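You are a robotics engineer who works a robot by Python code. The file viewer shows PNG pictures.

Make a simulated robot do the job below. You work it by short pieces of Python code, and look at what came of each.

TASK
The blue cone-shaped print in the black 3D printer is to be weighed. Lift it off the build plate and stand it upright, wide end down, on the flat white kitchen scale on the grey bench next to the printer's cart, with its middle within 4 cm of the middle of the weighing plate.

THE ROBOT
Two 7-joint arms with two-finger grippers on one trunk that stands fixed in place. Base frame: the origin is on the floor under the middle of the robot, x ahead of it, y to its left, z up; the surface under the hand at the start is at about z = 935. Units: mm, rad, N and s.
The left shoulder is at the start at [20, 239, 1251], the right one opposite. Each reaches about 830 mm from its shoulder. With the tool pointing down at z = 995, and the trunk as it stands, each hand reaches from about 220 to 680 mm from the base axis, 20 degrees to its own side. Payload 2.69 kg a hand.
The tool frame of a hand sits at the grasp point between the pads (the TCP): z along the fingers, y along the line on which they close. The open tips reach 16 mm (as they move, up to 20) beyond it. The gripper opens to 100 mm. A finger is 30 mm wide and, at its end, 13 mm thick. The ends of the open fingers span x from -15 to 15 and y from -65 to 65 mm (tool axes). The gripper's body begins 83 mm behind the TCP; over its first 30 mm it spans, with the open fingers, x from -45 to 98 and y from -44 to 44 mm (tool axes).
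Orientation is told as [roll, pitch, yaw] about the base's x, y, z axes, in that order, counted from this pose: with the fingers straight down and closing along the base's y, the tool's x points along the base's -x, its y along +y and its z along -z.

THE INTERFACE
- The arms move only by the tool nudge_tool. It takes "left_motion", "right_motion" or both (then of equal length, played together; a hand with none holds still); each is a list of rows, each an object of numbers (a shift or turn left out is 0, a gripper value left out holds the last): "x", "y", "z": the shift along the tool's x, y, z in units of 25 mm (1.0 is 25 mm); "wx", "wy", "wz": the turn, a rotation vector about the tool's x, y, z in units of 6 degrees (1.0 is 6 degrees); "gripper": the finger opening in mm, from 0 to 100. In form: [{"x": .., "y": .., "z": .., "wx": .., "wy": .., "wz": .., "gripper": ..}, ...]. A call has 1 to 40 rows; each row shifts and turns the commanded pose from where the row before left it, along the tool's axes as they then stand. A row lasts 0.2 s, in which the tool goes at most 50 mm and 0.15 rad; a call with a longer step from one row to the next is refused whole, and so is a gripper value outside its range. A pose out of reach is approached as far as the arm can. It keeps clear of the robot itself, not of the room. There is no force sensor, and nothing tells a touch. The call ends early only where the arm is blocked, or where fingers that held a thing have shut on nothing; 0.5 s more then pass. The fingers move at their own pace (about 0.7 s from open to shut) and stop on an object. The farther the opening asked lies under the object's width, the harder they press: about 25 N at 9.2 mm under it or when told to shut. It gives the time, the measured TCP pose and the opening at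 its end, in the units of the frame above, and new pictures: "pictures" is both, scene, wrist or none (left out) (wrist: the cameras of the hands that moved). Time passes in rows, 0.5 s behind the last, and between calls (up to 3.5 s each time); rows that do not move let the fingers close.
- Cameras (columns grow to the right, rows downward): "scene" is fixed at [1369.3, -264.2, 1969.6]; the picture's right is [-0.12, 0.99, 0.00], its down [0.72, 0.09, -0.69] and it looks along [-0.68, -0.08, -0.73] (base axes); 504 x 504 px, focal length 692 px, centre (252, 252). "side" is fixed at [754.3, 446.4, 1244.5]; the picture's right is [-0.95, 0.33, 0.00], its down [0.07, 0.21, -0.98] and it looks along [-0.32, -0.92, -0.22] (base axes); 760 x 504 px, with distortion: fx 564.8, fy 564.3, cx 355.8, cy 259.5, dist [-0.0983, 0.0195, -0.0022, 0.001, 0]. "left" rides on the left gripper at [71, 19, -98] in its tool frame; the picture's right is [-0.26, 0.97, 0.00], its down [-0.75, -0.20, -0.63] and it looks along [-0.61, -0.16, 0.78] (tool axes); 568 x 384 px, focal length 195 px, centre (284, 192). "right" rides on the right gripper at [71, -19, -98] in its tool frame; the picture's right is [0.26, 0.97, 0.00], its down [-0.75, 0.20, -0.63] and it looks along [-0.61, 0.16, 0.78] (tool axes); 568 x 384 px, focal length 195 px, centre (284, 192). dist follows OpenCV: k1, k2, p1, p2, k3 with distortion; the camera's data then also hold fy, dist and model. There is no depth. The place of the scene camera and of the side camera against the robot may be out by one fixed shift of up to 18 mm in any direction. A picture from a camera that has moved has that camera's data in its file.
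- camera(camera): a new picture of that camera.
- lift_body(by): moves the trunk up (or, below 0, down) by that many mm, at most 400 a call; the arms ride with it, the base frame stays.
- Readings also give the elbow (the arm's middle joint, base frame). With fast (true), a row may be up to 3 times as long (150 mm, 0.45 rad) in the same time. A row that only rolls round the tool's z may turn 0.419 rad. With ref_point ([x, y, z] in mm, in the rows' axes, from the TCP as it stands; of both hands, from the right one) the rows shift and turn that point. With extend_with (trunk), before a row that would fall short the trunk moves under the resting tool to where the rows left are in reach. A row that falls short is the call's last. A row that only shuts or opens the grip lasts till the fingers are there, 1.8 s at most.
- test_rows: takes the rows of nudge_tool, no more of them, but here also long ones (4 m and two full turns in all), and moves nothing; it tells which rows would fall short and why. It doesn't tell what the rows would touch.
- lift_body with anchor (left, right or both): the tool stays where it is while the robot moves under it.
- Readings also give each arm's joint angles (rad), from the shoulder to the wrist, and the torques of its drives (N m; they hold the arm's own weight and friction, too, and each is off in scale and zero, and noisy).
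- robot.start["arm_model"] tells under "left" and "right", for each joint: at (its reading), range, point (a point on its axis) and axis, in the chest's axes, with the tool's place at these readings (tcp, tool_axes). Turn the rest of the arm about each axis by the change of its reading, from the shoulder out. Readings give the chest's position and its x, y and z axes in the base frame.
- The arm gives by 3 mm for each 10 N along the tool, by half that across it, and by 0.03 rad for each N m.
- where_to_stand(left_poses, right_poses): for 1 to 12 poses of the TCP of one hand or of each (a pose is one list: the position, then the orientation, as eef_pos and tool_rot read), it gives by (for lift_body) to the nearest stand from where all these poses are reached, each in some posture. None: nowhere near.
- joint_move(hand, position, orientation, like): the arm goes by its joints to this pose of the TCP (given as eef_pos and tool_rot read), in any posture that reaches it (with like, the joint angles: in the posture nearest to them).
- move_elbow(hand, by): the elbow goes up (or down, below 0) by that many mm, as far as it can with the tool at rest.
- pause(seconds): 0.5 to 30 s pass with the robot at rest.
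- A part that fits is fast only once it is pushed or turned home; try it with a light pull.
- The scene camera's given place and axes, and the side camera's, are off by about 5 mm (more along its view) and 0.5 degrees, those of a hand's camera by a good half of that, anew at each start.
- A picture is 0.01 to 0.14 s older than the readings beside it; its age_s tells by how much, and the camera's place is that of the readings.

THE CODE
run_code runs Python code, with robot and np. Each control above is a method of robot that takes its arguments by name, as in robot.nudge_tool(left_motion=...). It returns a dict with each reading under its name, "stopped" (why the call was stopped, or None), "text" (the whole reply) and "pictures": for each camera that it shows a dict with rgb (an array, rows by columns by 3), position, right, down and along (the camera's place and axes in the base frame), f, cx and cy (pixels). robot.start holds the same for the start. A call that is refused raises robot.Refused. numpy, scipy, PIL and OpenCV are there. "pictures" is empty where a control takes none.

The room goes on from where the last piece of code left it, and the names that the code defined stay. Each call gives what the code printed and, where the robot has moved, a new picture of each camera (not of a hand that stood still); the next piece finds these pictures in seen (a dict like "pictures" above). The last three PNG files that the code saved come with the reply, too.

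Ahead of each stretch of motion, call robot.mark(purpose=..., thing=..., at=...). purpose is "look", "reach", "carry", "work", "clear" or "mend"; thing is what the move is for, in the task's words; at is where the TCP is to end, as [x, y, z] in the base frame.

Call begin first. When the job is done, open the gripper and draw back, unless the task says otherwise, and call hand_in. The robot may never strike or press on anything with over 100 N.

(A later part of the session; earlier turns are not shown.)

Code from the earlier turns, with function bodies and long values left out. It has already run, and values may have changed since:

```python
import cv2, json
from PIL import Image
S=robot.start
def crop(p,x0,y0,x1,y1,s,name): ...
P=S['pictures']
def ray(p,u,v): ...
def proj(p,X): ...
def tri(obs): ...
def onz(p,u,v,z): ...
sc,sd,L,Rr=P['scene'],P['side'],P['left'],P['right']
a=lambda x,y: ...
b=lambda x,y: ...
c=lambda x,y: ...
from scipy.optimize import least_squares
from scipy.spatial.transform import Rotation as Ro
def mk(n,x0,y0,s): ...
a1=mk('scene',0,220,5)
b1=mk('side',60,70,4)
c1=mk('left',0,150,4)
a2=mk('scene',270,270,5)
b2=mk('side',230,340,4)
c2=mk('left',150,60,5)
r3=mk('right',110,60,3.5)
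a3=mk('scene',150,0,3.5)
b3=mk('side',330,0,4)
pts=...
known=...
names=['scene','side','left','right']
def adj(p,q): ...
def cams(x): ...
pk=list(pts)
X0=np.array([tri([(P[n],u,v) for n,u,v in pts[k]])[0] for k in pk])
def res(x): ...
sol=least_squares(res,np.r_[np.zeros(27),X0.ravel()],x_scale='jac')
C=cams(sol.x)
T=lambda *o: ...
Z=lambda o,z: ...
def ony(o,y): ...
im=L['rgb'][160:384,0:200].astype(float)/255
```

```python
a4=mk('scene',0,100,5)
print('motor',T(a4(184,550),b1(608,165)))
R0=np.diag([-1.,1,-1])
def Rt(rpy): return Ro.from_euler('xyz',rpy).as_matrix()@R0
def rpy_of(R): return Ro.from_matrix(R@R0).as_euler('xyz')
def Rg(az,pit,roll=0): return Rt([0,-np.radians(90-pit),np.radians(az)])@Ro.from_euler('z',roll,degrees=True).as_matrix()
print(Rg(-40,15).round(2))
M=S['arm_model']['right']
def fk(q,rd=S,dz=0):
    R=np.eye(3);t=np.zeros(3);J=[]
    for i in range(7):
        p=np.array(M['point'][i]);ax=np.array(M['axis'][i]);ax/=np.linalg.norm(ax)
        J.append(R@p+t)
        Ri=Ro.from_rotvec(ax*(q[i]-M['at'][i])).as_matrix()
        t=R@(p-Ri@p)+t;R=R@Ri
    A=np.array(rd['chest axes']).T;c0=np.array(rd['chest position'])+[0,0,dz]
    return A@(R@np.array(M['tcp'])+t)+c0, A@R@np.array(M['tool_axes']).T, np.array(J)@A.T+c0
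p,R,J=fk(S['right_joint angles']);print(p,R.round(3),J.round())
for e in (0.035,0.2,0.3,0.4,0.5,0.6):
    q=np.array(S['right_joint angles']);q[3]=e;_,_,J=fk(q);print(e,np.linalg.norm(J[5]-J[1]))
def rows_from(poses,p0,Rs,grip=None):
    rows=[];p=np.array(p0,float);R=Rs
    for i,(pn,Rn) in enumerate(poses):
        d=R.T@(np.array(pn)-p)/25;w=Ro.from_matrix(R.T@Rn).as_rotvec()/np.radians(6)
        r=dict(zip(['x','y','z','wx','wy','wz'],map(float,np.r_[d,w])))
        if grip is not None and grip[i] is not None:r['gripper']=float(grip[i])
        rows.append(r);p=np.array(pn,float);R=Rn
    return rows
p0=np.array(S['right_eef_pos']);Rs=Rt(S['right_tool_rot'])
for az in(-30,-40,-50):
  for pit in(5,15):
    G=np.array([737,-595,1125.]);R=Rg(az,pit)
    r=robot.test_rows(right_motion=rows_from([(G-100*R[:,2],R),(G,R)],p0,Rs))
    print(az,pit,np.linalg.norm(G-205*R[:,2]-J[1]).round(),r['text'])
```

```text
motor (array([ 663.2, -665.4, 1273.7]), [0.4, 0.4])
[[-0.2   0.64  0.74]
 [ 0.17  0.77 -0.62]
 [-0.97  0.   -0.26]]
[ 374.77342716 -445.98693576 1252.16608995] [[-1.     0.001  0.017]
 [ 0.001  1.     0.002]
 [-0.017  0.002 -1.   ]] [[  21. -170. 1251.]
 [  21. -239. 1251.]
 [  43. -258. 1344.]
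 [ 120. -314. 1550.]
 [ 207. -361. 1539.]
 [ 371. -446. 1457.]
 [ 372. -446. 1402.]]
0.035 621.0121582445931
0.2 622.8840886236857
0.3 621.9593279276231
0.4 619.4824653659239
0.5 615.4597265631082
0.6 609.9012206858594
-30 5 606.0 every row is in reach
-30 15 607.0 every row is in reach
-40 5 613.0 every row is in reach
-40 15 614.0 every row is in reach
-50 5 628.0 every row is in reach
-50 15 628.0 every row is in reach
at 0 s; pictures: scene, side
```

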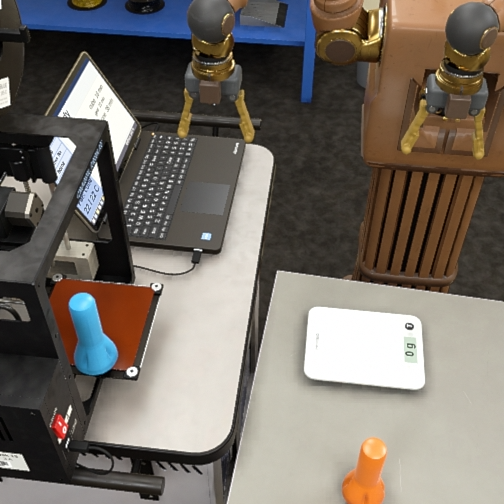

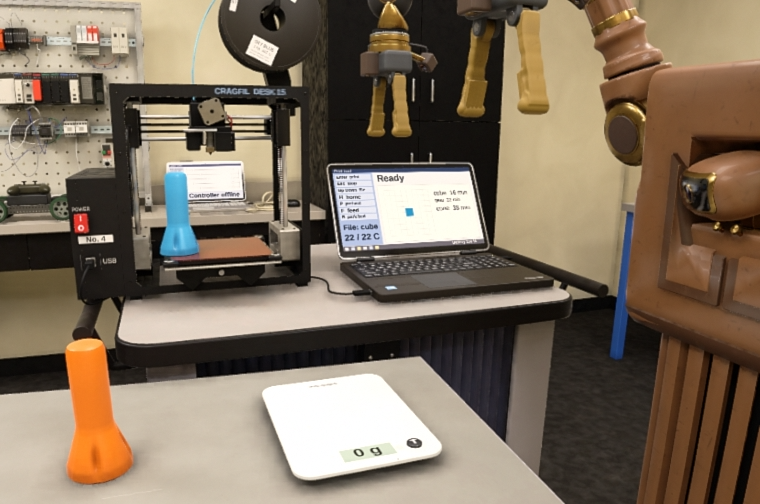

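```python
from scipy.spatial.transform import Slerp
def bez(ctrl,t):
    c=[np.array(x,float) for x in ctrl]
    while len(c)>1:c=[(1-t)*a+t*b for a,b in zip(c,c[1:])]
    return c[0]
def ease(n,a=.25):
    t=(np.arange(n)+.5)/n;v=np.minimum(1,np.minimum(t,1-t)/a);return np.cumsum(v)/v.sum()
def arc(ctrl,ss):
    tt=np.linspace(0,1,400);Q=np.array([bez(ctrl,t) for t in tt]);l=np.r_[0,np.cumsum(np.linalg.norm(np.diff(Q,axis=0),axis=1))]
    return [bez(ctrl,np.interp(s*l[-1],l,tt)) for s in ss]
def sl(Ra,Rb,s): return Slerp([0,1],Ro.from_matrix([Ra,Rb]))(float(np.clip(s,0,1))).as_matrix()
def boxpts(lo,hi,n=5): return np.array(np.meshgrid(*[np.linspace(a,b,n) for a,b in zip(lo,hi)])).reshape(3,-1).T
HP=np.vstack([boxpts([-15,40,-83],[15,65,20]),boxpts([-15,-65,-83],[15,-40,20]),boxpts([-45,-50,-135],[98,50,-83]),boxpts([-42,-42,-250],[42,42,-135])])
BX={'nearpost':([490,-800,935],[512,-596,1320]),'farpost':([812,-800,935],[920,-596,1320]),'top':([490,-800,1285],[840,-596,1320]),'plate':([562,-726,960],[767,-522,1026]),'extr':([620,-760,1190],[716,-645,1300]),'cart':([50,-900,0],[830,-345,937]),'laptop':([100,-720,935],[470,-610,1180]),'left':([325,-130,1250],[472,2,1520]),'orange':([808,-182,880],[880,-108,1026]),'scale':([482,-256,880],[651,-38,901])}
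def clear(poses):
    out={}
    for k,(lo,hi) in BX.items():
        out[k]=round(min(np.linalg.norm(np.maximum(0,np.maximum(np.array(lo)-(HP@R.T+p),(HP@R.T+p)-hi)),axis=1).min() for p,R in poses))
    return out
RG=Rg(-40,20);AX=np.array([737,-595.5,1120.]);PRE=AX-75*RG[:,2]
ss=ease(17)
app=[(p,sl(Rs,RG,s)) for p,s in zip(arc([p0,AX-250*RG[:,2],PRE],ss),ss)]
print(PRE,clear(app))
G=AX+6*RG[:,2]
print(clear([(G,RG)]))
RP=Rg(15,20);PL=np.array([566,-147,1120-121.])+6*RP[:,2]
rest=[(G,RG),(G+[0,0,25],RG),(G+[-50,110,35],Rg(-30,20)),(PL+[0,0,80],RP),(PL,RP),(PL-100*RP[:,2],RP)]
print(clear(rest))
print(robot.test_rows(right_motion=rows_from(app+rest,p0,Rs))['text'])
print(np.round([[np.linalg.norm([r['x'],r['y'],r['z']])*25,np.linalg.norm([r['wx'],r['wy'],r['wz']])*np.radians(6)] for r in rows_from(app,p0,Rs)],2).max(0))
```

```text
[ 683.01152672 -550.19829198 1145.65151075] {'nearpost': 62, 'farpost': 104, 'top': 75, 'plate': 56, 'extr': 47, 'cart': 145, 'laptop': 90, 'left': 217, 'orange': 319, 'scale': 251}
{'nearpost': 97, 'farpost': 28, 'top': 84, 'plate': 28, 'extr': 47, 'cart': 117, 'laptop': 139, 'left': 308, 'orange': 321, 'scale': 264}
{'nearpost': 97, 'farpost': 28, 'top': 62, 'plate': 28, 'extr': 25, 'cart': 98, 'laptop': 139, 'left': 58, 'orange': 198, 'scale': 33}
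every row is in reach
[25.62  0.11]
at 0 s; pictures: scene, side
```

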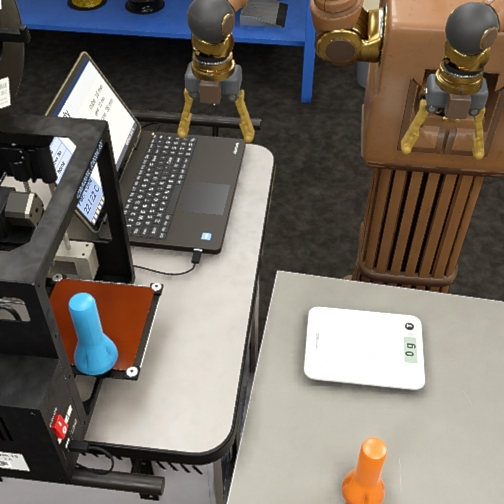

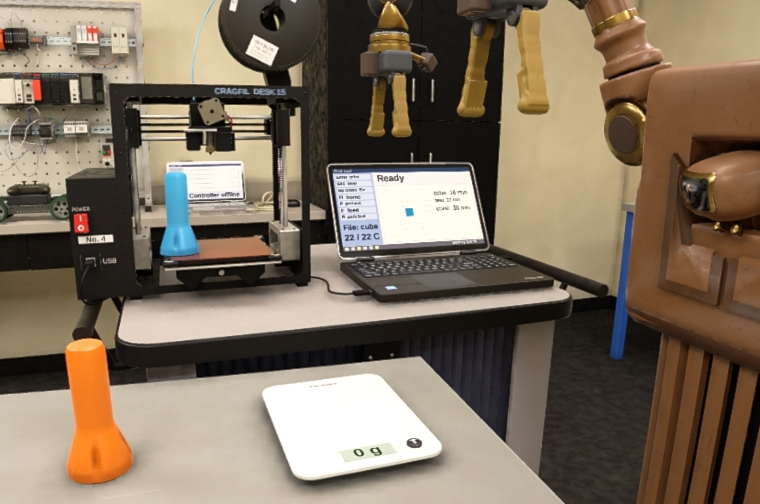

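```python
robot.mark(purpose='reach',thing='blue cone-shaped print',at=[float(v) for v in PRE])
grip=[None]*17;grip[8]=85
r=robot.nudge_tool(right_motion=rows_from(app,p0,Rs,grip))
print(r['text'])
```

```text
clock: 4.6
left_eef_pos: [425.3, -63.6, 1269.8]
left_tool_rot: [0.004, 0.0, 0.0]
left_gripper_width: 100.1
left_joint angles: [2.587, -0.187, 0.84, 1.243, -0.311, -1.388, 0.871]
left_joint torques: [11.75, 6.84, 2.84, -4.37, 0.09, 0.16, -0.13]
left_elbow: [202.9, 157.2, 1508.1]
right_eef_pos: [680.5, -548.6, 1145.6]
right_tool_rot: [-0.014, -1.22, -0.687]
right_gripper_width: 84.9
right_joint angles: [2.066, 0.023, -0.6, 1.321, 0.471, 0.298, 0.159]
right_joint torques: [17.82, -1.52, -3.03, -4.02, 0.05, 1.03, -0.04]
right_elbow: [316.6, -262.0, 1384.5]
right joints allow a turn about the tool's z of: [4.538, -6.109]
trunk travel left (down, up): [-477.0, 213.0]
chest position: [22.0, -0.7, 1250.8]
chest axes: [[0.9999, -0.0003, -0.0173], [0.0003, 1.0, 0.0], [0.0173, -0.0001, 0.9999]]
at 5 s; pictures: scene, right, side
```

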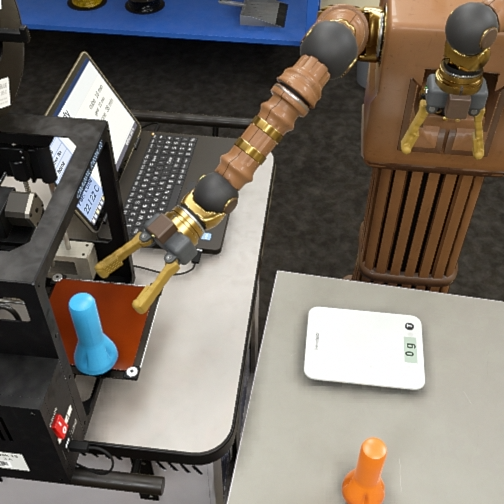

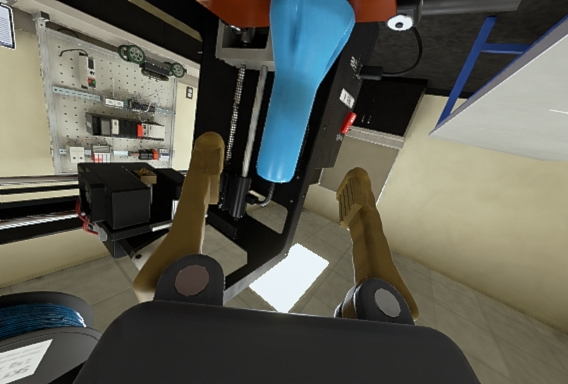

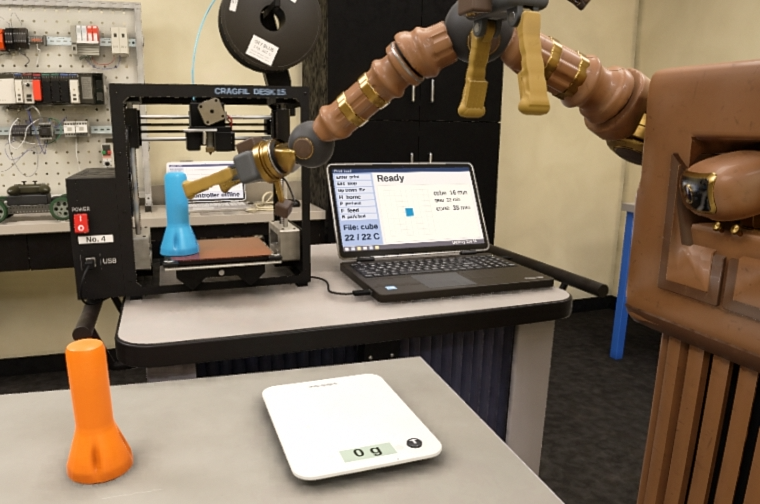

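```python
W=seen['right'];print({k:v for k,v in W.items() if k!='rgb'})
rc=robot.camera(camera='right');print(rc['text'])
def blue(im):
    h=cv2.cvtColor(np.ascontiguousarray(im),cv2.COLOR_RGB2HSV)
    return (h[...,0]>90)&(h[...,0]<112)&(h[...,1]>70)&(h[...,2]>70)
m=blue(W['rgb'])
for v in range(105,170,10):
    us=np.where(m[v,240:335])[0]+240
    o,d1=ray(W,us.min(),v+.5);_,d2=ray(W,us.max()+1,v+.5)
    t1,t2=np.arctan2(d1[1],d1[0]),np.arctan2(d2[1],d2[0]);tm=(t1+t2)/2
    D=np.linalg.norm(AX[:2]-o[:2])
    print(v,us.min(),us.max(),np.degrees([t1,t2,tm]).round(1),'diam',round(2*D*np.sin(abs(t2-t1)/2),1),'centre',(o[:2]+D*np.array([np.cos(tm),np.sin(tm)])).round(1))
pc=np.array(r['right_eef_pos']);Rc=Rt(r['right_tool_rot'])
tips=[pc+Rc@[0,s*49.5,9] for s in(-1,1)]
def over(p,im,X,box,s,name):
    x0,y0,x1,y1=box;I=cv2.resize(np.ascontiguousarray(im[y0:y1,x0:x1]),None,fx=s,fy=s,interpolation=cv2.INTER_CUBIC)
    for u,v in proj(p,X):cv2.circle(I,(int((u-x0)*s),int((v-y0)*s)),2,(255,0,0),-1)
    Image.fromarray(I).save(name)
circ=lambda c,rad,z:[[c[0]+rad*np.cos(t),c[1]+rad*np.sin(t),z] for t in np.linspace(0,6.28,24)]
X=tips+circ(AX,19,1160)+circ(AX,19,1078)+circ(AX,35,1022)+[[756.5,-532.1,1021.1]]
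over(W,W['rgb'],X,(170,0,430,250),4,'a.png')
over(C['scene'],seen['scene']['rgb'],X,(40,190,240,390),5,'b.png')
over(C['side'],seen['side']['rgb'],X,(140,120,340,290),5,'c.png')
```

```text
{'position': array([ 579. , -488.2, 1113.5]), 'right': array([ 0.555 ,  0.7943, -0.2471]), 'down': array([-0.1226,  0.372 ,  0.9201]), 'along': array([ 0.8228, -0.4804,  0.3038]), 'f': 195.1, 'cx': 284.0, 'cy': 192.0, 'age_s': 0.045}
taken
105 269 312 [-40.2 -28.8 -34.5] diam 38.1 centre [ 736.4 -596.4]
115 267 309 [-40.2 -28.8 -34.5] diam 37.8 centre [ 736.3 -596.5]
125 265 307 [-40.2 -28.6 -34.4] diam 38.4 centre [ 736.6 -596.1]
135 262 304 [-40.4 -28.7 -34.6] diam 39.0 centre [ 736.3 -596.5]
145 260 301 [-40.4 -28.8 -34.6] diam 38.7 centre [ 736.3 -596.6]
155 258 299 [-40.4 -28.5 -34.5] diam 39.3 centre [ 736.5 -596.2]
165 256 296 [-40.3 -28.6 -34.5] diam 39.0 centre [ 736.5 -596.3]
at 5 s; pictures: a.png, b.png, c.png
```

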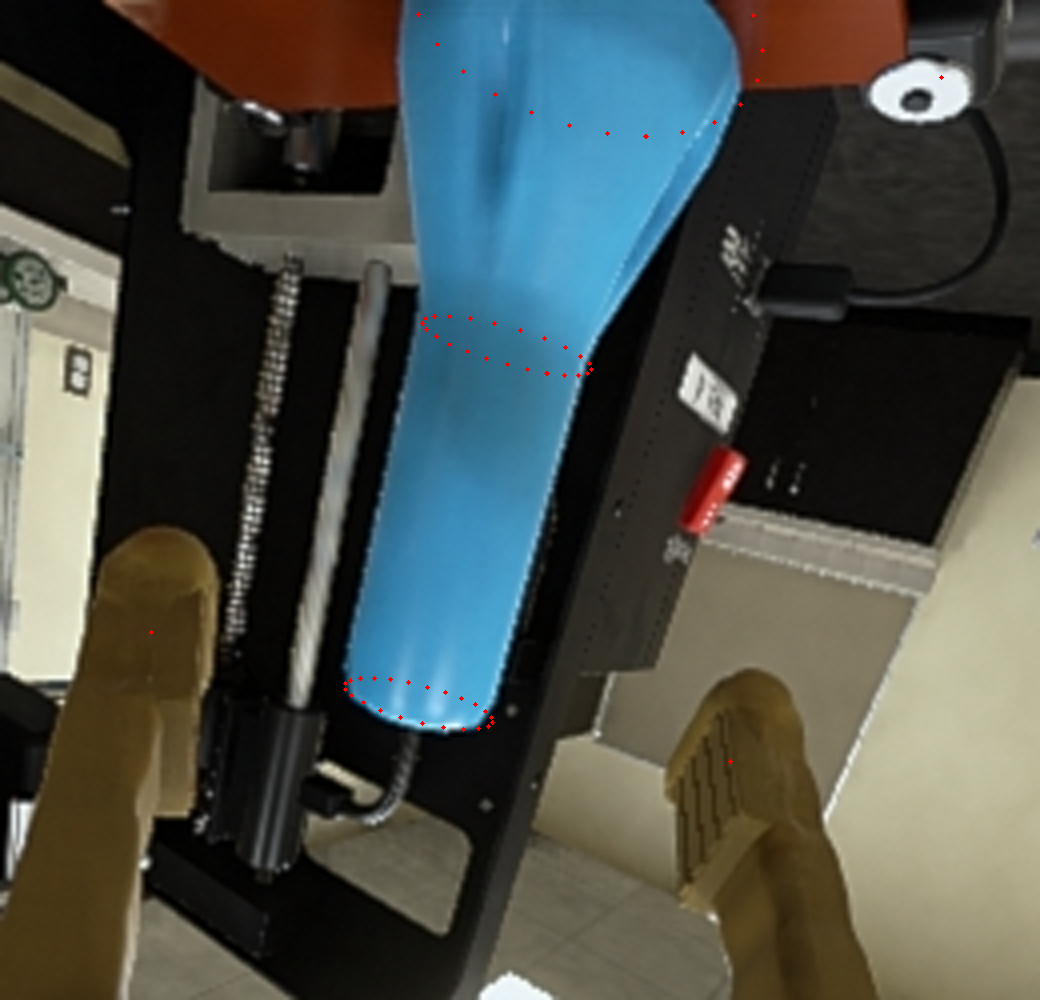

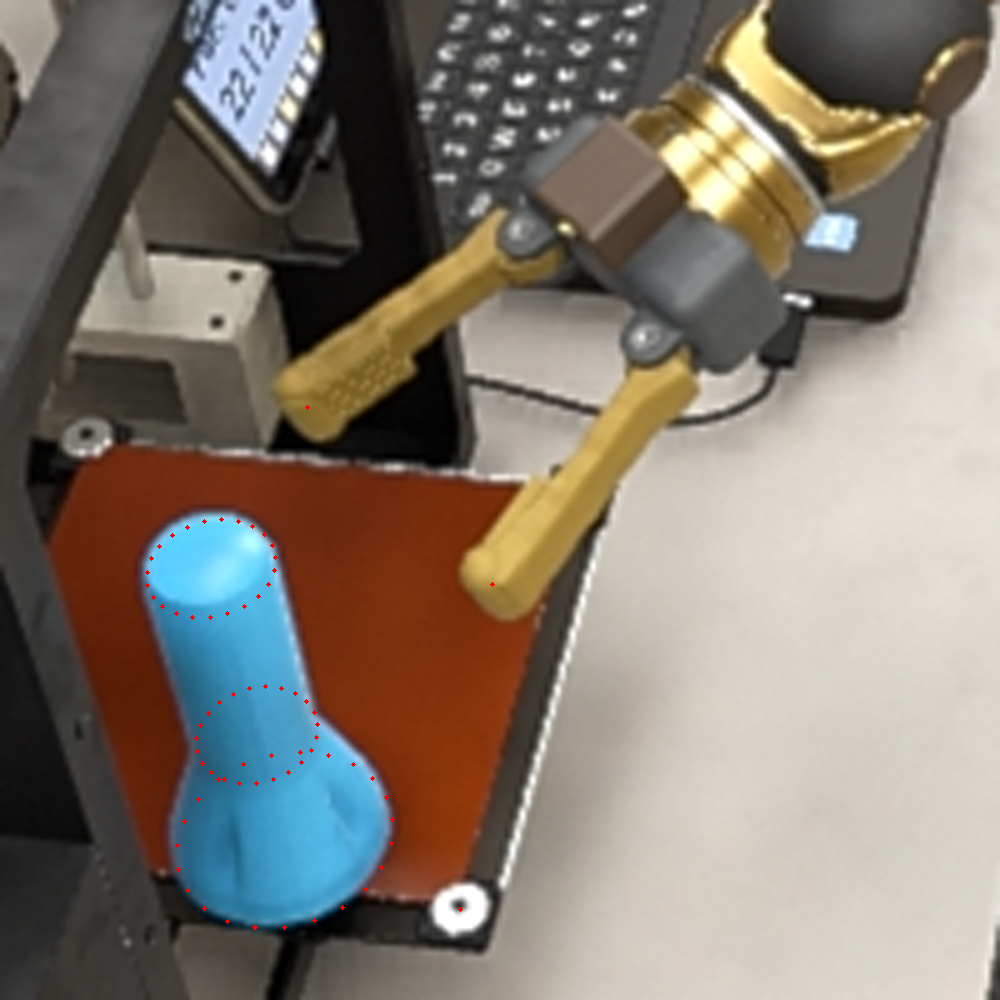

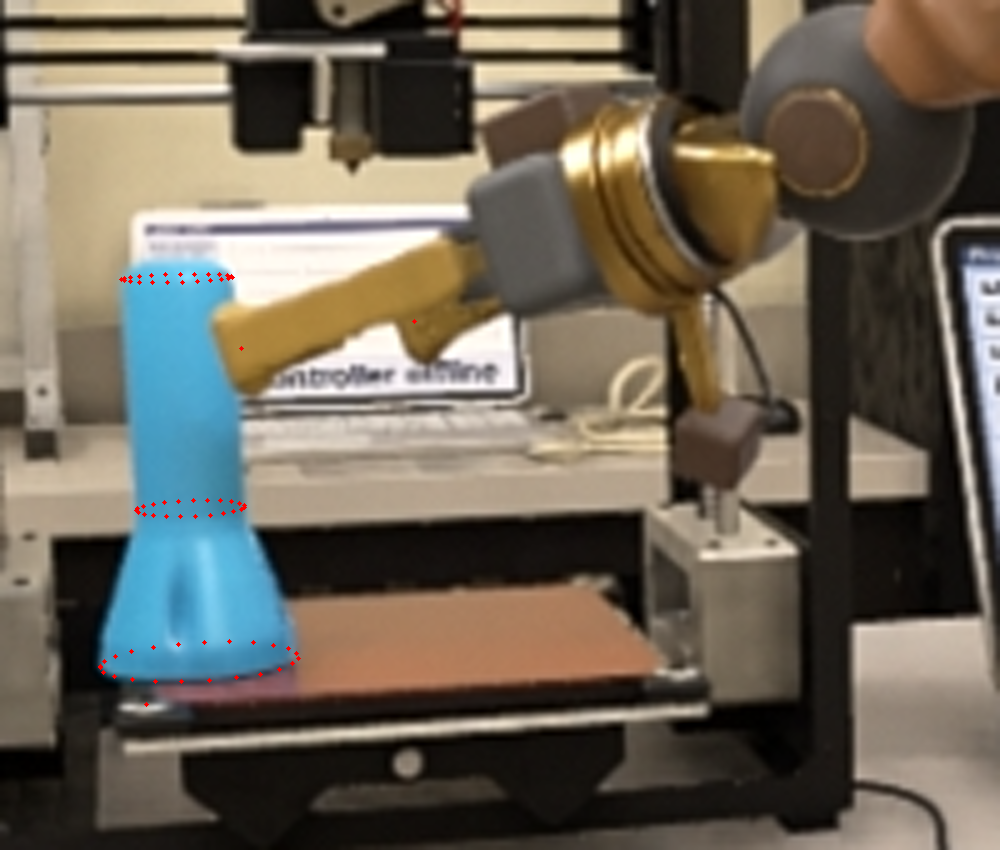

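```python
AX=np.array([736.5,-596.,1120.]);G=AX+6*RG[:,2]
ss=ease(7,.35)
ps=[(pc+(G-pc)*s,sl(Rc,RG,s)) for s in ss]
rows=rows_from(ps,pc,Rc)
t=robot.test_rows(right_motion=rows);print(t['text'])
if 'every row' in t['text']:
    robot.mark(purpose='reach',thing='blue cone-shaped print',at=[float(v) for v in G])
    r=robot.nudge_tool(right_motion=rows)
    e=RG.T@(np.array(r['right_eef_pos'])-G);print(r['stopped'],r['right_eef_pos'],G,e)
    if r['stopped'] is None and abs(e[1])<2.5 and np.linalg.norm(e)<6:
        r=robot.nudge_tool(right_motion=[{'gripper':50},{'gripper':28}])
    print(r['text'])
```

```text
every row is in reach
None [744.4, -600.3, 1117.8] [ 740.81907786 -599.62413664 1117.94787914] [-0.94783615  1.78403101  3.03652809]
clock: 8.3
left_eef_pos: [425.4, -63.7, 1269.8]
left_tool_rot: [0.004, 0.0, 0.0]
left_gripper_width: 100.1
left_joint angles: [2.587, -0.187, 0.84, 1.243, -0.311, -1.388, 0.871]
left_joint torques: [12.45, 7.2, 2.73, -4.49, 0.04, 0.16, -0.15]
left_elbow: [202.9, 157.2, 1508.1]
right_eef_pos: [744.1, -601.4, 1117.7]
right_tool_rot: [-0.006, -1.218, -0.721]
right_gripper_width: 32.3
right_joint angles: [1.618, 0.138, -1.105, 0.602, 0.815, -0.126, 0.354]
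right_joint torques: [19.18, -0.09, -3.26, -2.2, 0.01, 1.07, -0.06]
right_elbow: [333.8, -310.2, 1252.5]
right joints allow a turn about the tool's z of: [2.443, -4.014]
trunk travel left (down, up): [-477.0, 213.0]
chest position: [22.2, -0.8, 1250.8]
chest axes: [[0.9998, -0.0001, -0.0174], [0.0001, 1.0, 0.0001], [0.0174, -0.0001, 0.9998]]
at 8 s; pictures: scene, right, side
```

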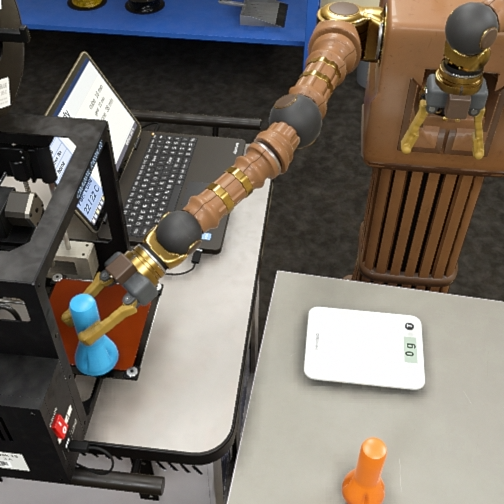

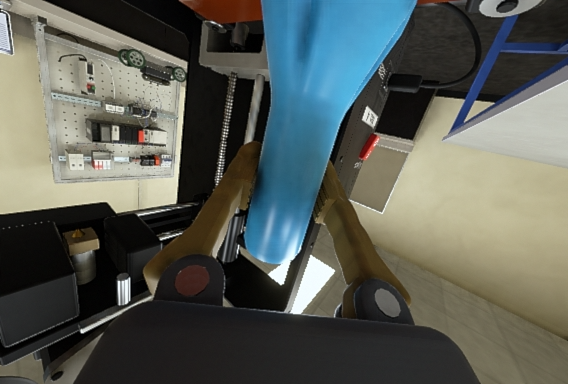

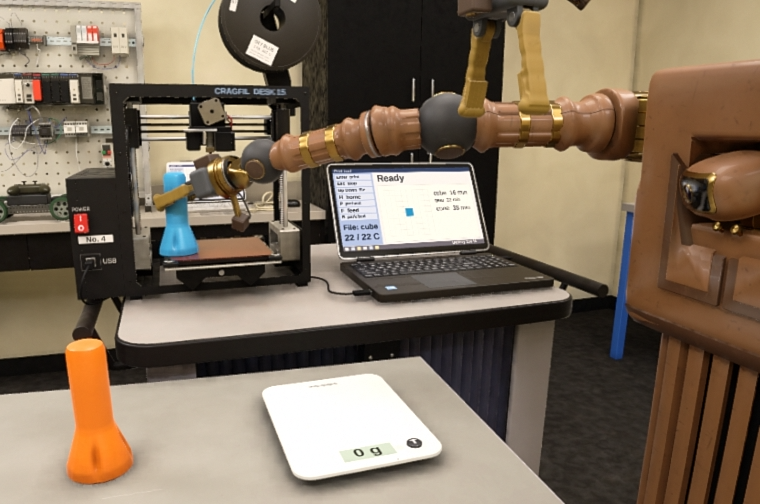

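```python
Wg=seen['right'];rg=r
pc=np.array(r['right_eef_pos']);Rc=Rt(r['right_tool_rot'])
X=circ(AX,19,1160)+circ(AX,19,1078)+circ(AX,35,1022)
over(Wg,Wg['rgb'],X,(170,0,450,290),3.5,'a.png')
over(C['scene'],seen['scene']['rgb'],X,(40,210,220,390),5,'b.png')
over(C['side'],seen['side']['rgb'],X,(140,120,310,290),5,'c.png')
B_t=Rc.T@(np.array([AX[0],AX[1],1021.])-pc);print(B_t)
Rz=lambda d:Ro.from_euler('z',d,degrees=True).as_matrix()
RP=Rz(55)@Rc
PL=np.array([566,-149,900.])-RP@B_t
UP=pc+[-2,4,22]
lift=[(pc+(UP-pc)*s,Rc) for s in ease(4,.4)]
ss=ease(20)
HOV=PL+[0,0,18]
car=[(p,sl(Rc,RP,s*1.1)) for p,s in zip(arc([UP,UP+[-70,150,25],HOV+[10,-90,170],HOV+[0,0,110],HOV],ss),ss)]
print(PL,clear(lift+car))
print(np.array([p+R@B_t for p,R in car]).round())
print(robot.test_rows(right_motion=rows_from(lift+car+[(PL,RP)],pc,Rc))['text'])
```

```text
[93.94845585 -0.81257126 24.71512433]
[ 574.78260196 -145.87175722  996.7       ] {'nearpost': 102, 'farpost': 24, 'top': 66, 'plate': 31, 'extr': 29, 'cart': 118, 'laptop': 143, 'left': 45, 'orange': 196, 'scale': 51}
[[ 733. -589. 1044.]
 [ 728. -579. 1045.]
 [ 720. -562. 1048.]
 [ 709. -539. 1051.]
 [ 696. -509. 1055.]
 [ 681. -476. 1059.]
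 [ 666. -442. 1061.]
 [ 652. -408. 1063.]
 [ 638. -374. 1063.]
 [ 625. -340. 1062.]
 [ 612. -306. 1058.]
 [ 600. -272. 1052.]
 [ 589. -238. 1042.]
 [ 579. -206. 1026.]
 [ 572. -179. 1003.]
 [ 568. -161.  976.]
 [ 567. -153.  951.]
 [ 566. -150.  933.]
 [ 566. -149.  922.]
 [ 566. -149.  918.]]
every row is in reach
at 8 s; pictures: scene, side, a.png, b.png, c.png
```

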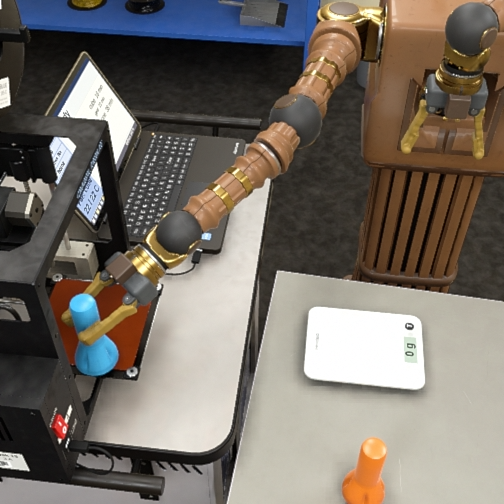

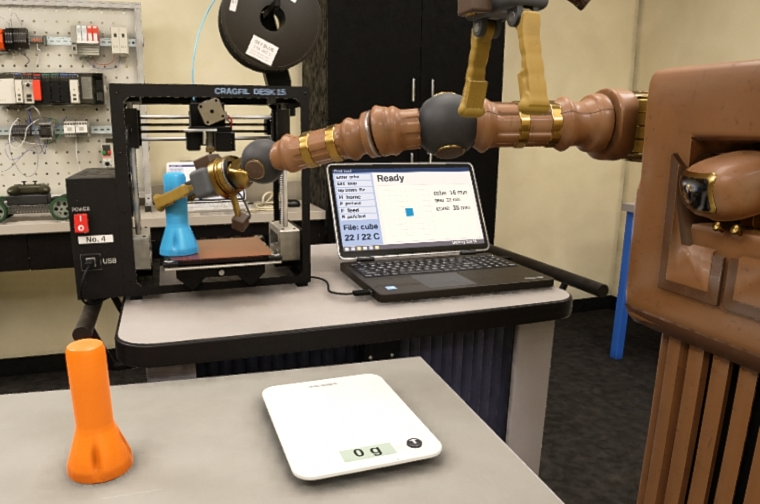

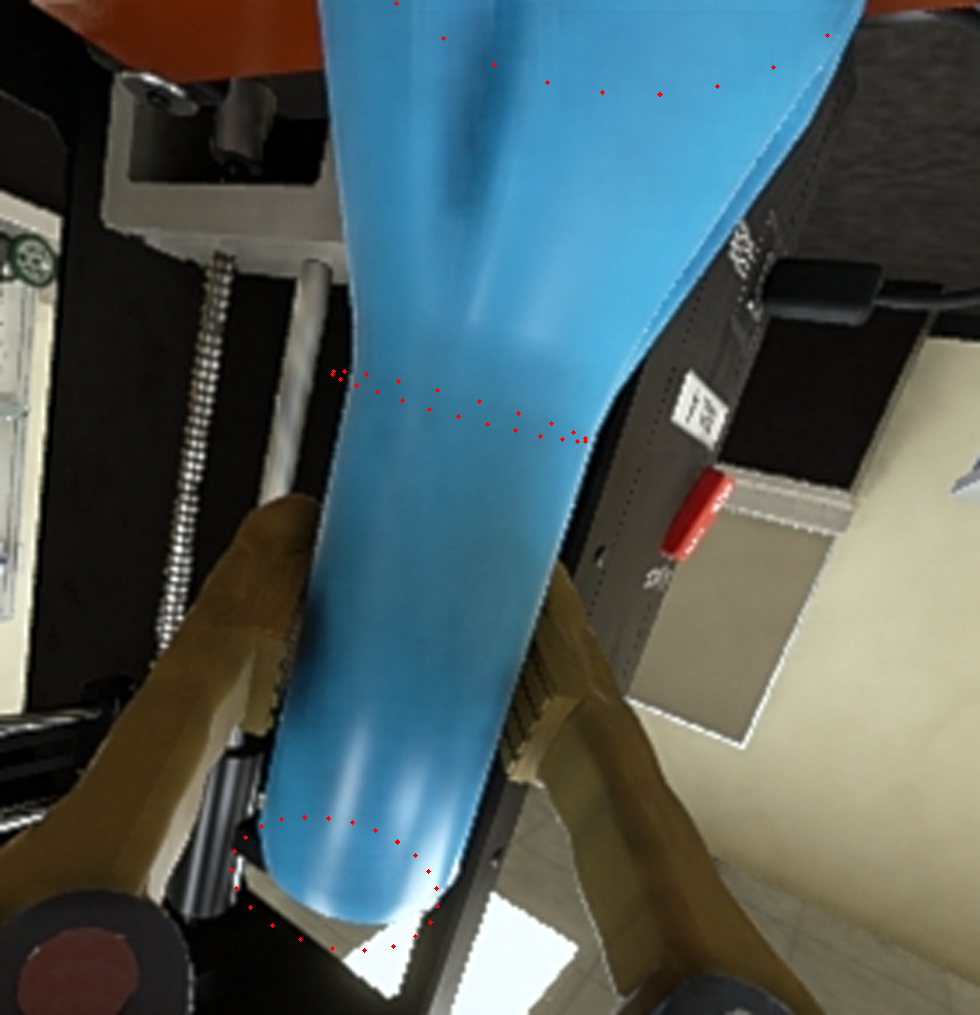

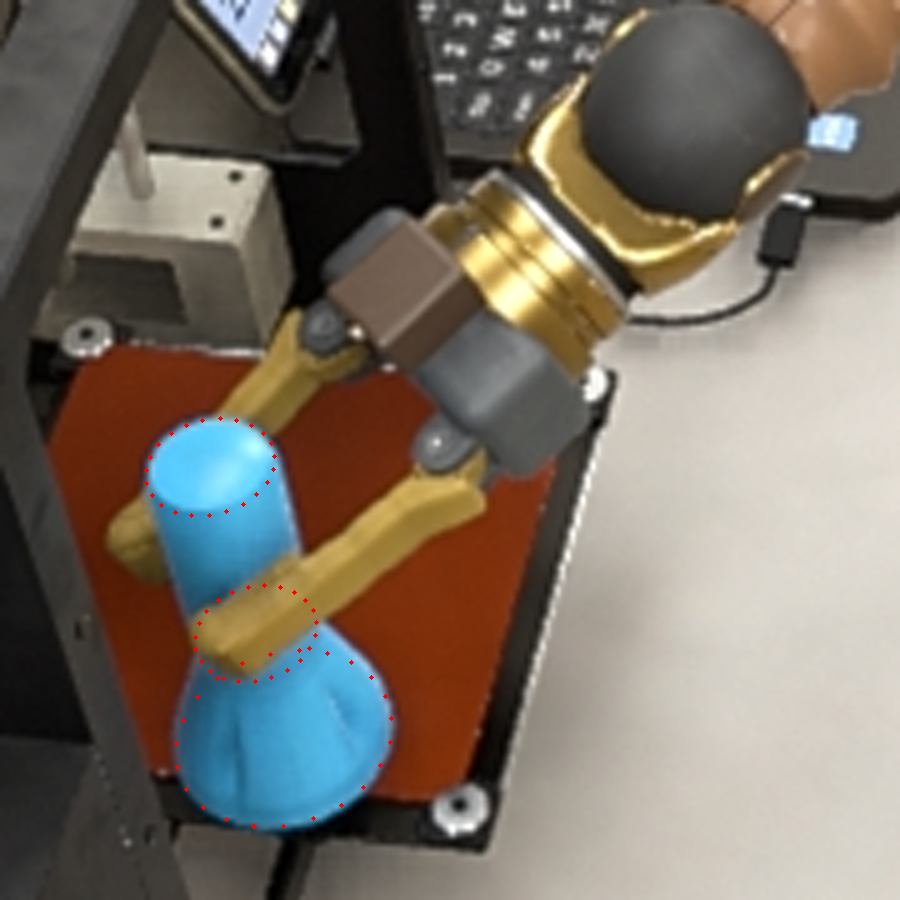

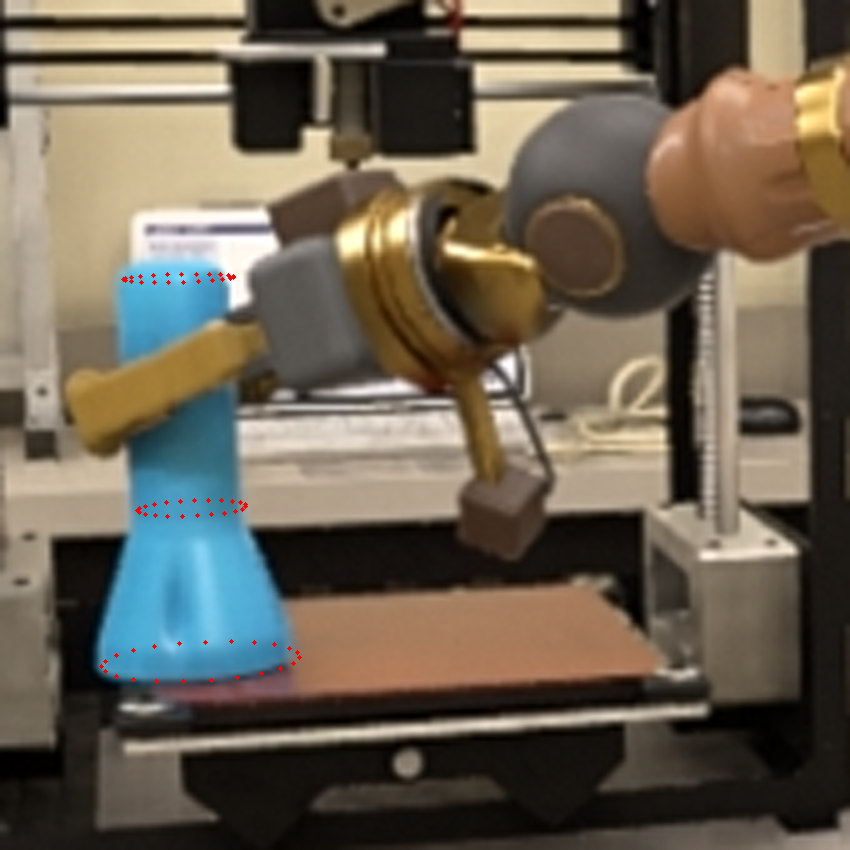

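```python
RP=Rz(65)@Rc
PL=np.array([566,-149,900.])-RP@B_t;HOV=PL+[0,0,18]
lift=[(pc+d,Rc) for d in np.array([[0,0,3],[0,0,9],[-1,2,17]])]
UP=lift[-1][0]
v=np.r_[.3,.45,.62,.8,np.ones(10),.9,.75,.6,.42,.25,.1];ss=np.cumsum(v)/v.sum()
car=[(p,sl(Rc,RP,s*1.1)) for p,s in zip(arc([UP,UP+[-35,80,45],HOV+[40,-150,140],HOV+[0,0,100],HOV],ss),ss)]
print(clear(lift+car));print(np.array([p+R@B_t for p,R in car]).round().tolist())
rows=[{'gripper':22}]+rows_from(lift+car,pc,Rc)
t=robot.test_rows(right_motion=rows);print(t['text'])
if 'every row' in t['text'] and min(clear(lift+car).values())>20:
    robot.mark(purpose='carry',thing='blue cone-shaped print',at=[float(v) for v in PL])
    r=robot.nudge_tool(right_motion=rows);print(r['text'],HOV,rpy_of(RP))
```

```text
{'nearpost': 101, 'farpost': 23, 'top': 69, 'plate': 31, 'extr': 33, 'cart': 97, 'laptop': 141, 'left': 82, 'orange': 187, 'scale': 50}
[[731.0, -585.0, 1042.0], [725.0, -571.0, 1048.0], [717.0, -552.0, 1053.0], [705.0, -526.0, 1057.0], [691.0, -494.0, 1059.0], [678.0, -461.0, 1060.0], [664.0, -429.0, 1058.0], [651.0, -396.0, 1056.0], [639.0, -363.0, 1051.0], [627.0, -331.0, 1046.0], [615.0, -299.0, 1038.0], [603.0, -267.0, 1029.0], [593.0, -235.0, 1017.0], [583.0, -205.0, 1002.0], [575.0, -180.0, 984.0], [570.0, -163.0, 964.0], [567.0, -154.0, 945.0], [566.0, -150.0, 931.0], [566.0, -149.0, 922.0], [566.0, -149.0, 918.0]]
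every row is in reach
clock: 14.3
left_eef_pos: [425.4, -63.6, 1269.7]
left_tool_rot: [0.004, 0.0, 0.0]
left_gripper_width: 100.1
left_joint angles: [2.587, -0.187, 0.84, 1.241, -0.311, -1.388, 0.871]
left_joint torques: [12.39, 7.04, 2.88, -4.46, 0.04, 0.21, -0.08]
left_elbow: [202.9, 157.2, 1508.1]
right_eef_pos: [557.9, -147.7, 1012.5]
right_tool_rot: [-0.022, -1.222, 0.46]
right_gripper_width: 32.3
right_joint angles: [2.047, 0.291, 0.246, 2.023, -0.454, 1.033, -0.333]
right_joint torques: [14.42, -1.21, 3.61, -0.6, -0.2, 1.1, -0.09]
right_elbow: [309.2, -326.9, 1363.8]
right joints allow a turn about the tool's z of: [5.585, -1.571]
trunk travel left (down, up): [-477.0, 213.0]
chest position: [22.1, -0.7, 1250.6]
chest axes: [[0.9998, 0.0, -0.0174], [0.0, 1.0, 0.0001], [0.0174, -0.0001, 0.9998]] [ 574.10596084 -144.39419943 1014.7       ] [-0.006      -1.218       0.41346401]
at 14 s; pictures: scene, right, side
```

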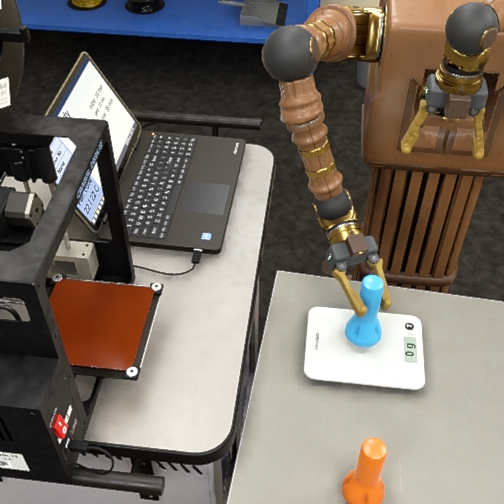

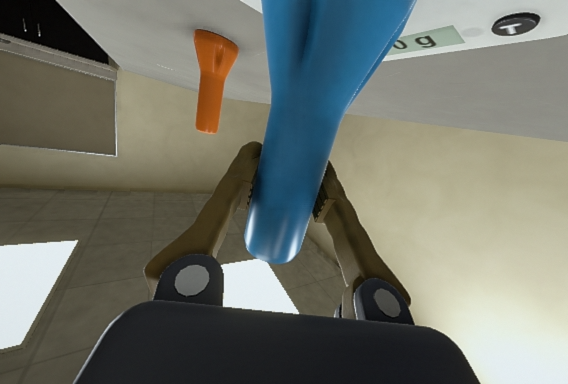

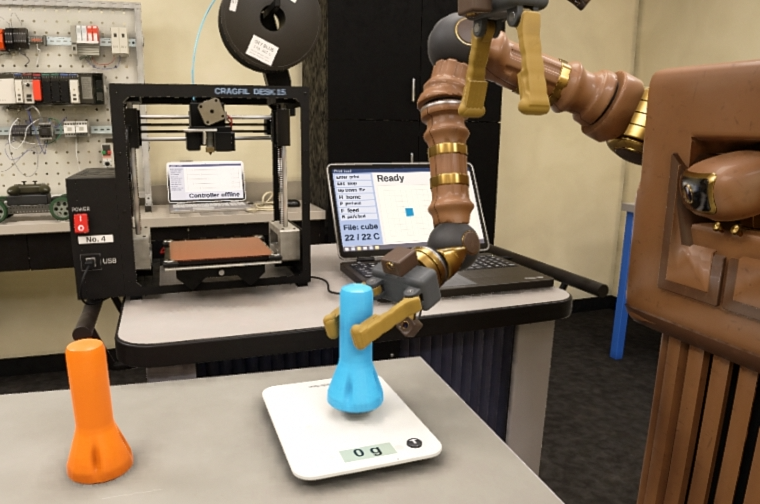

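```python
pc=np.array(r['right_eef_pos']);Rc=Rt(r['right_tool_rot'])
B=pc+Rc@B_t;up=Rc@Rt(rg['right_tool_rot']).T@[0,0,1];print(B,up)
X=circ(B,19,B[2]+139)+circ(B,19,B[2]+57)+circ(B,35,B[2]+1)+[[510.4,-62.5,900.5],[575,-64.3,899.5],[566,-147,900]]
W=seen['right']
over(W,W['rgb'],X,(170,0,568,290),2.5,'a.png')
over(C['scene'],seen['scene']['rgb'],X,(290,230,450,400),5,'b.png')
over(C['side'],seen['side']['rgb'],X,(250,260,460,490),4.5,'c.png')
print(tri([(W,516,24.5),(C['scene'],*np.add(a2(697,282)[1:],.5))]))
```

```text
[ 550.5235785  -152.86801402  915.7700148 ] [-0.00600116  0.00319616  0.99997689]
(array([513. , -63.5, 902.4]), [1.1, 1.1])
at 14 s; pictures: a.png, b.png, c.png
```

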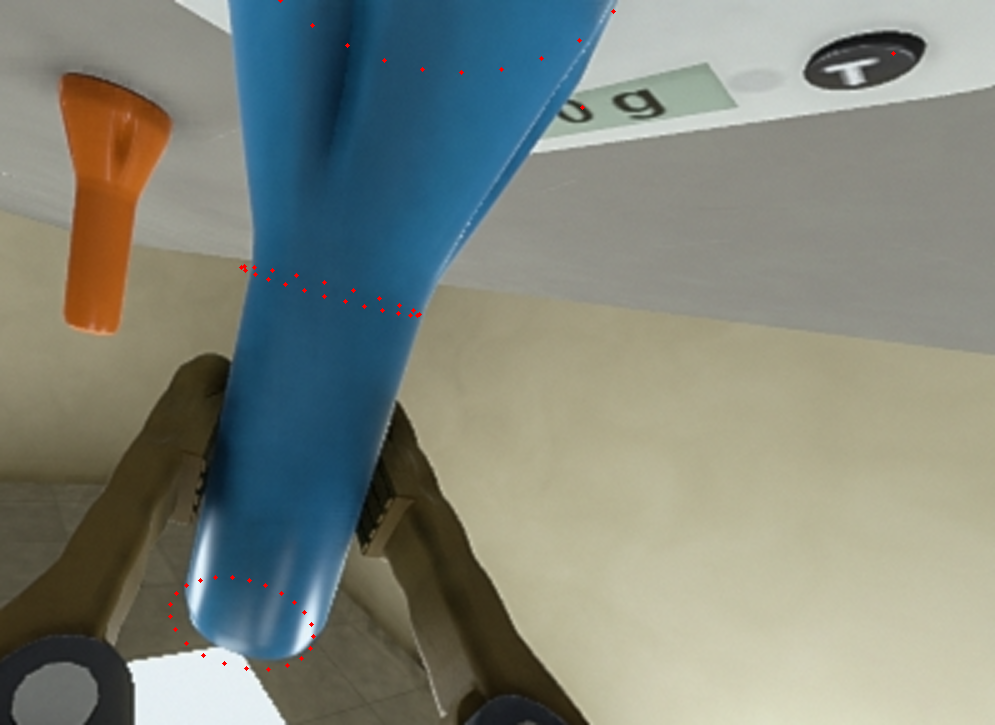

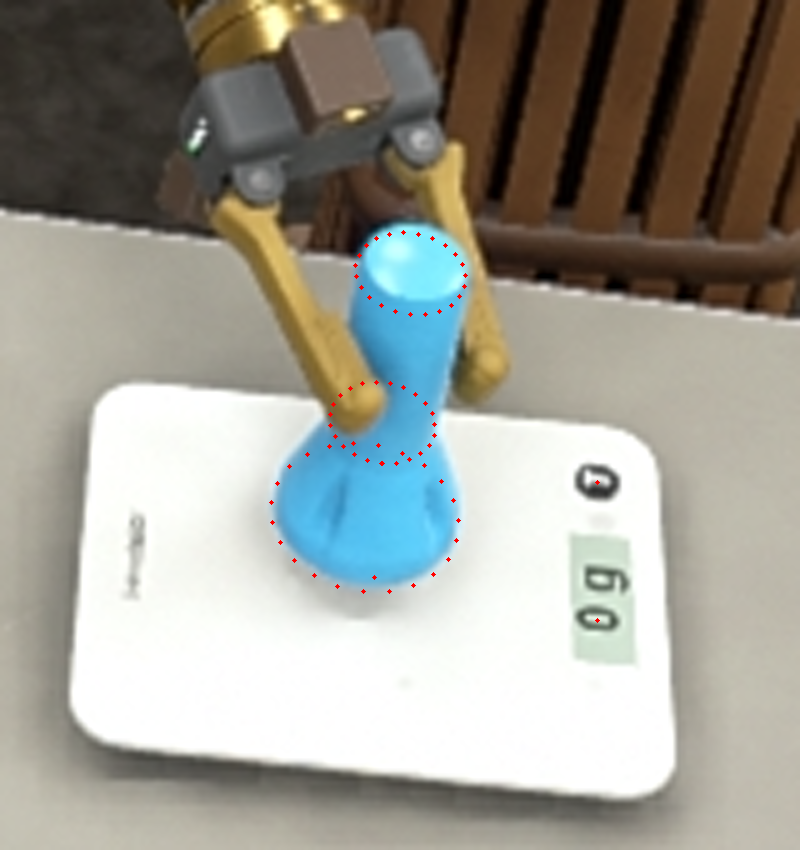

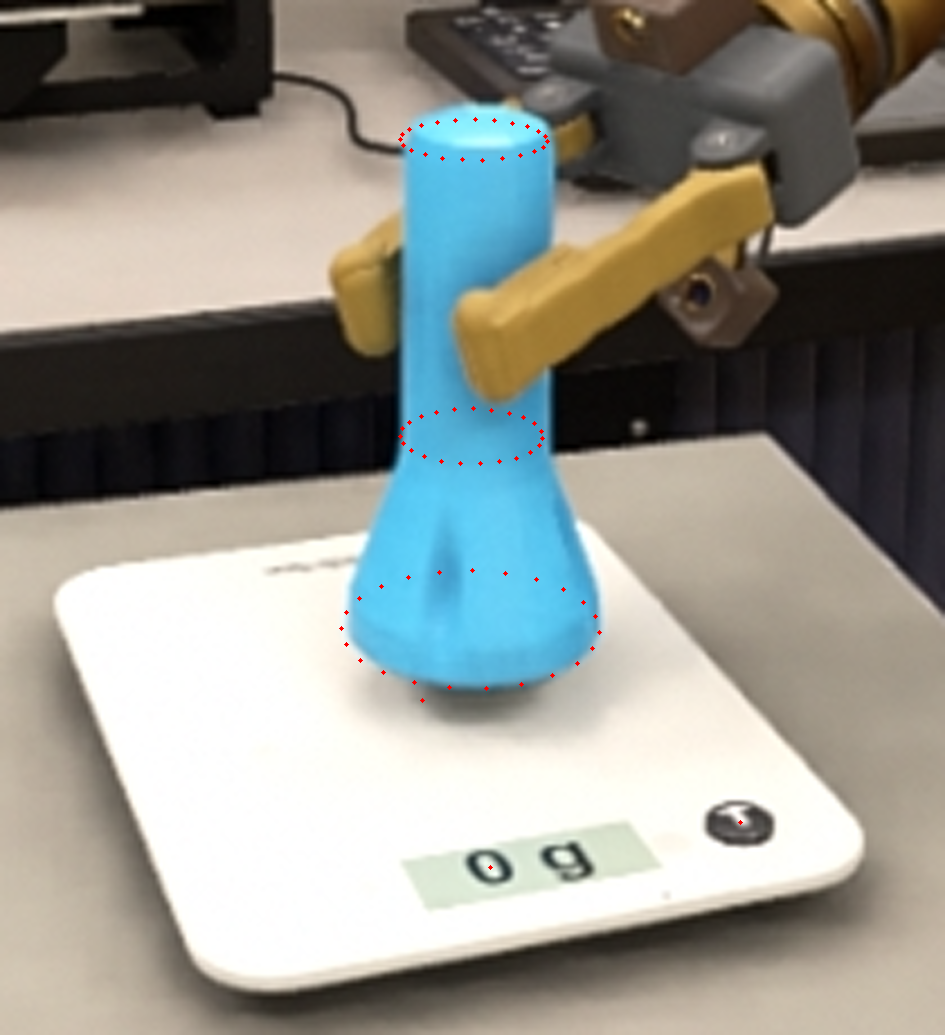

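```python
D=np.array([[3,.5,-1.5],[9,1.5,-4.5],[14,2.5,-8.5],[16,3,-12.5],[16,3,-15.3],[16,3,-16.8]])
robot.mark(purpose='carry',thing='blue cone-shaped print',at=[float(v) for v in pc+D[-1]])
r=robot.nudge_tool(right_motion=rows_from([(pc+d,Rc) for d in D],pc,Rc));print(r['text'])
```

```text
clock: 15.9
left_eef_pos: [425.4, -63.6, 1269.8]
left_tool_rot: [0.004, 0.0, 0.0]
left_gripper_width: 100.1
left_joint angles: [2.587, -0.187, 0.84, 1.241, -0.311, -1.388, 0.871]
left_joint torques: [11.82, 7.13, 2.86, -4.37, 0.05, 0.2, -0.17]
left_elbow: [202.9, 157.2, 1508.1]
right_eef_pos: [573.5, -143.1, 996.6]
right_tool_rot: [-0.022, -1.222, 0.46]
right_gripper_width: 32.3
right_joint angles: [1.986, 0.274, 0.258, 1.93, -0.463, 1.007, -0.312]
right_joint torques: [14.96, -0.31, 3.7, -1.08, -0.19, 1.13, -0.1]
right_elbow: [317.4, -319.8, 1353.6]
right joints allow a turn about the tool's z of: [5.76, -1.745]
trunk travel left (down, up): [-477.0, 213.0]
chest position: [22.1, -0.7, 1250.6]
chest axes: [[0.9998, 0.0, -0.0174], [0.0, 1.0, 0.0001], [0.0174, -0.0001, 0.9998]]
at 16 s; pictures: scene, right, side
```

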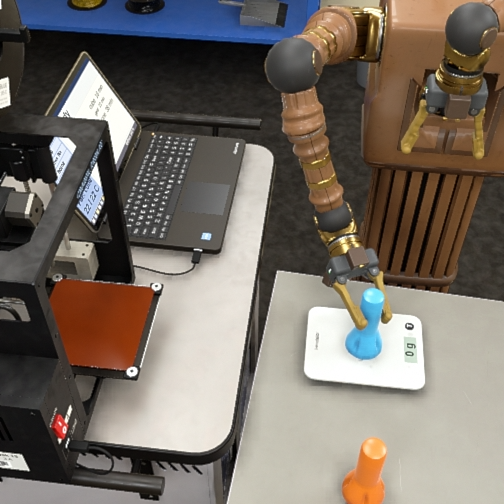

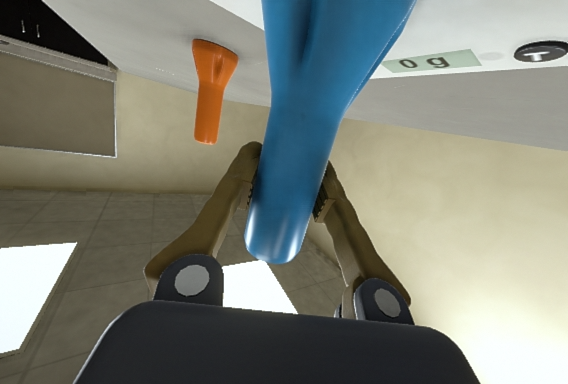

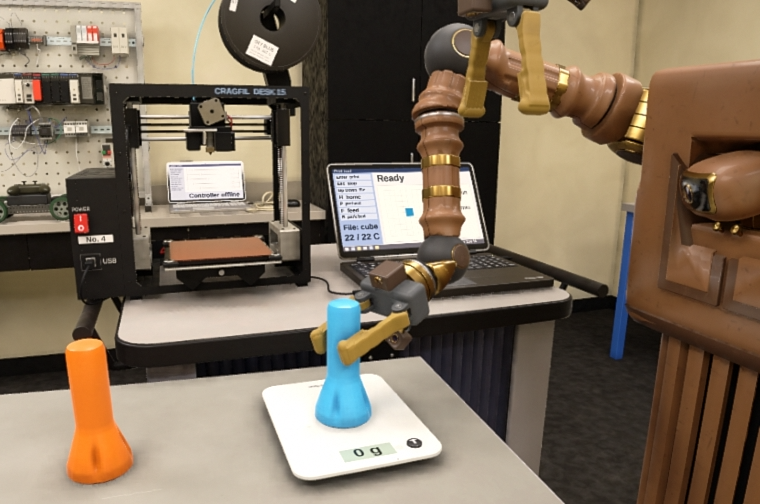

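```python
pc=np.array(r['right_eef_pos']);Rc=Rt(r['right_tool_rot'])
robot.mark(purpose='carry',thing='blue cone-shaped print',at=[float(v) for v in pc+[0,0,-2.5]])
r=robot.nudge_tool(right_motion=rows_from([(pc+[0,0,-1.5],Rc),(pc+[0,0,-2.5],Rc)],pc,Rc),pictures='both');print(r['text'])
crop(r['pictures']['side'],250,270,460,490,4,'a.png')
```

```text
clock: 16.5
left_eef_pos: [425.1, -63.6, 1269.9]
left_tool_rot: [0.004, 0.0, 0.0]
left_gripper_width: 100.1
left_joint angles: [2.587, -0.187, 0.84, 1.241, -0.311, -1.388, 0.871]
left_joint torques: [12.14, 6.75, 2.62, -4.6, 0.04, 0.19, -0.11]
left_elbow: [202.9, 157.2, 1508.1]
right_eef_pos: [573.4, -142.8, 996.2]
right_tool_rot: [-0.02, -1.222, 0.458]
right_gripper_width: 32.3
right_joint angles: [1.984, 0.274, 0.26, 1.929, -0.464, 1.009, -0.311]
right_joint torques: [13.02, -1.0, 3.12, -0.39, -0.25, 0.14, -0.06]
right_elbow: [317.2, -317.1, 1349.7]
right joints allow a turn about the tool's z of: [5.76, -1.745]
trunk travel left (down, up): [-477.0, 213.0]
chest position: [21.8, -0.7, 1250.7]
chest axes: [[0.9999, 0.0, -0.0171], [0.0, 1.0, 0.0001], [0.0171, -0.0001, 0.9999]]
Traceback (most recent call last):
  File "code15", line 5, in <module>
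    crop(r['pictures']['side'],250,270,460,490,4,'a.png')
         ~~~~~~~~~~~~~^^^^^^^^
KeyError: 'side'
at 16 s; pictures: scene, side
```

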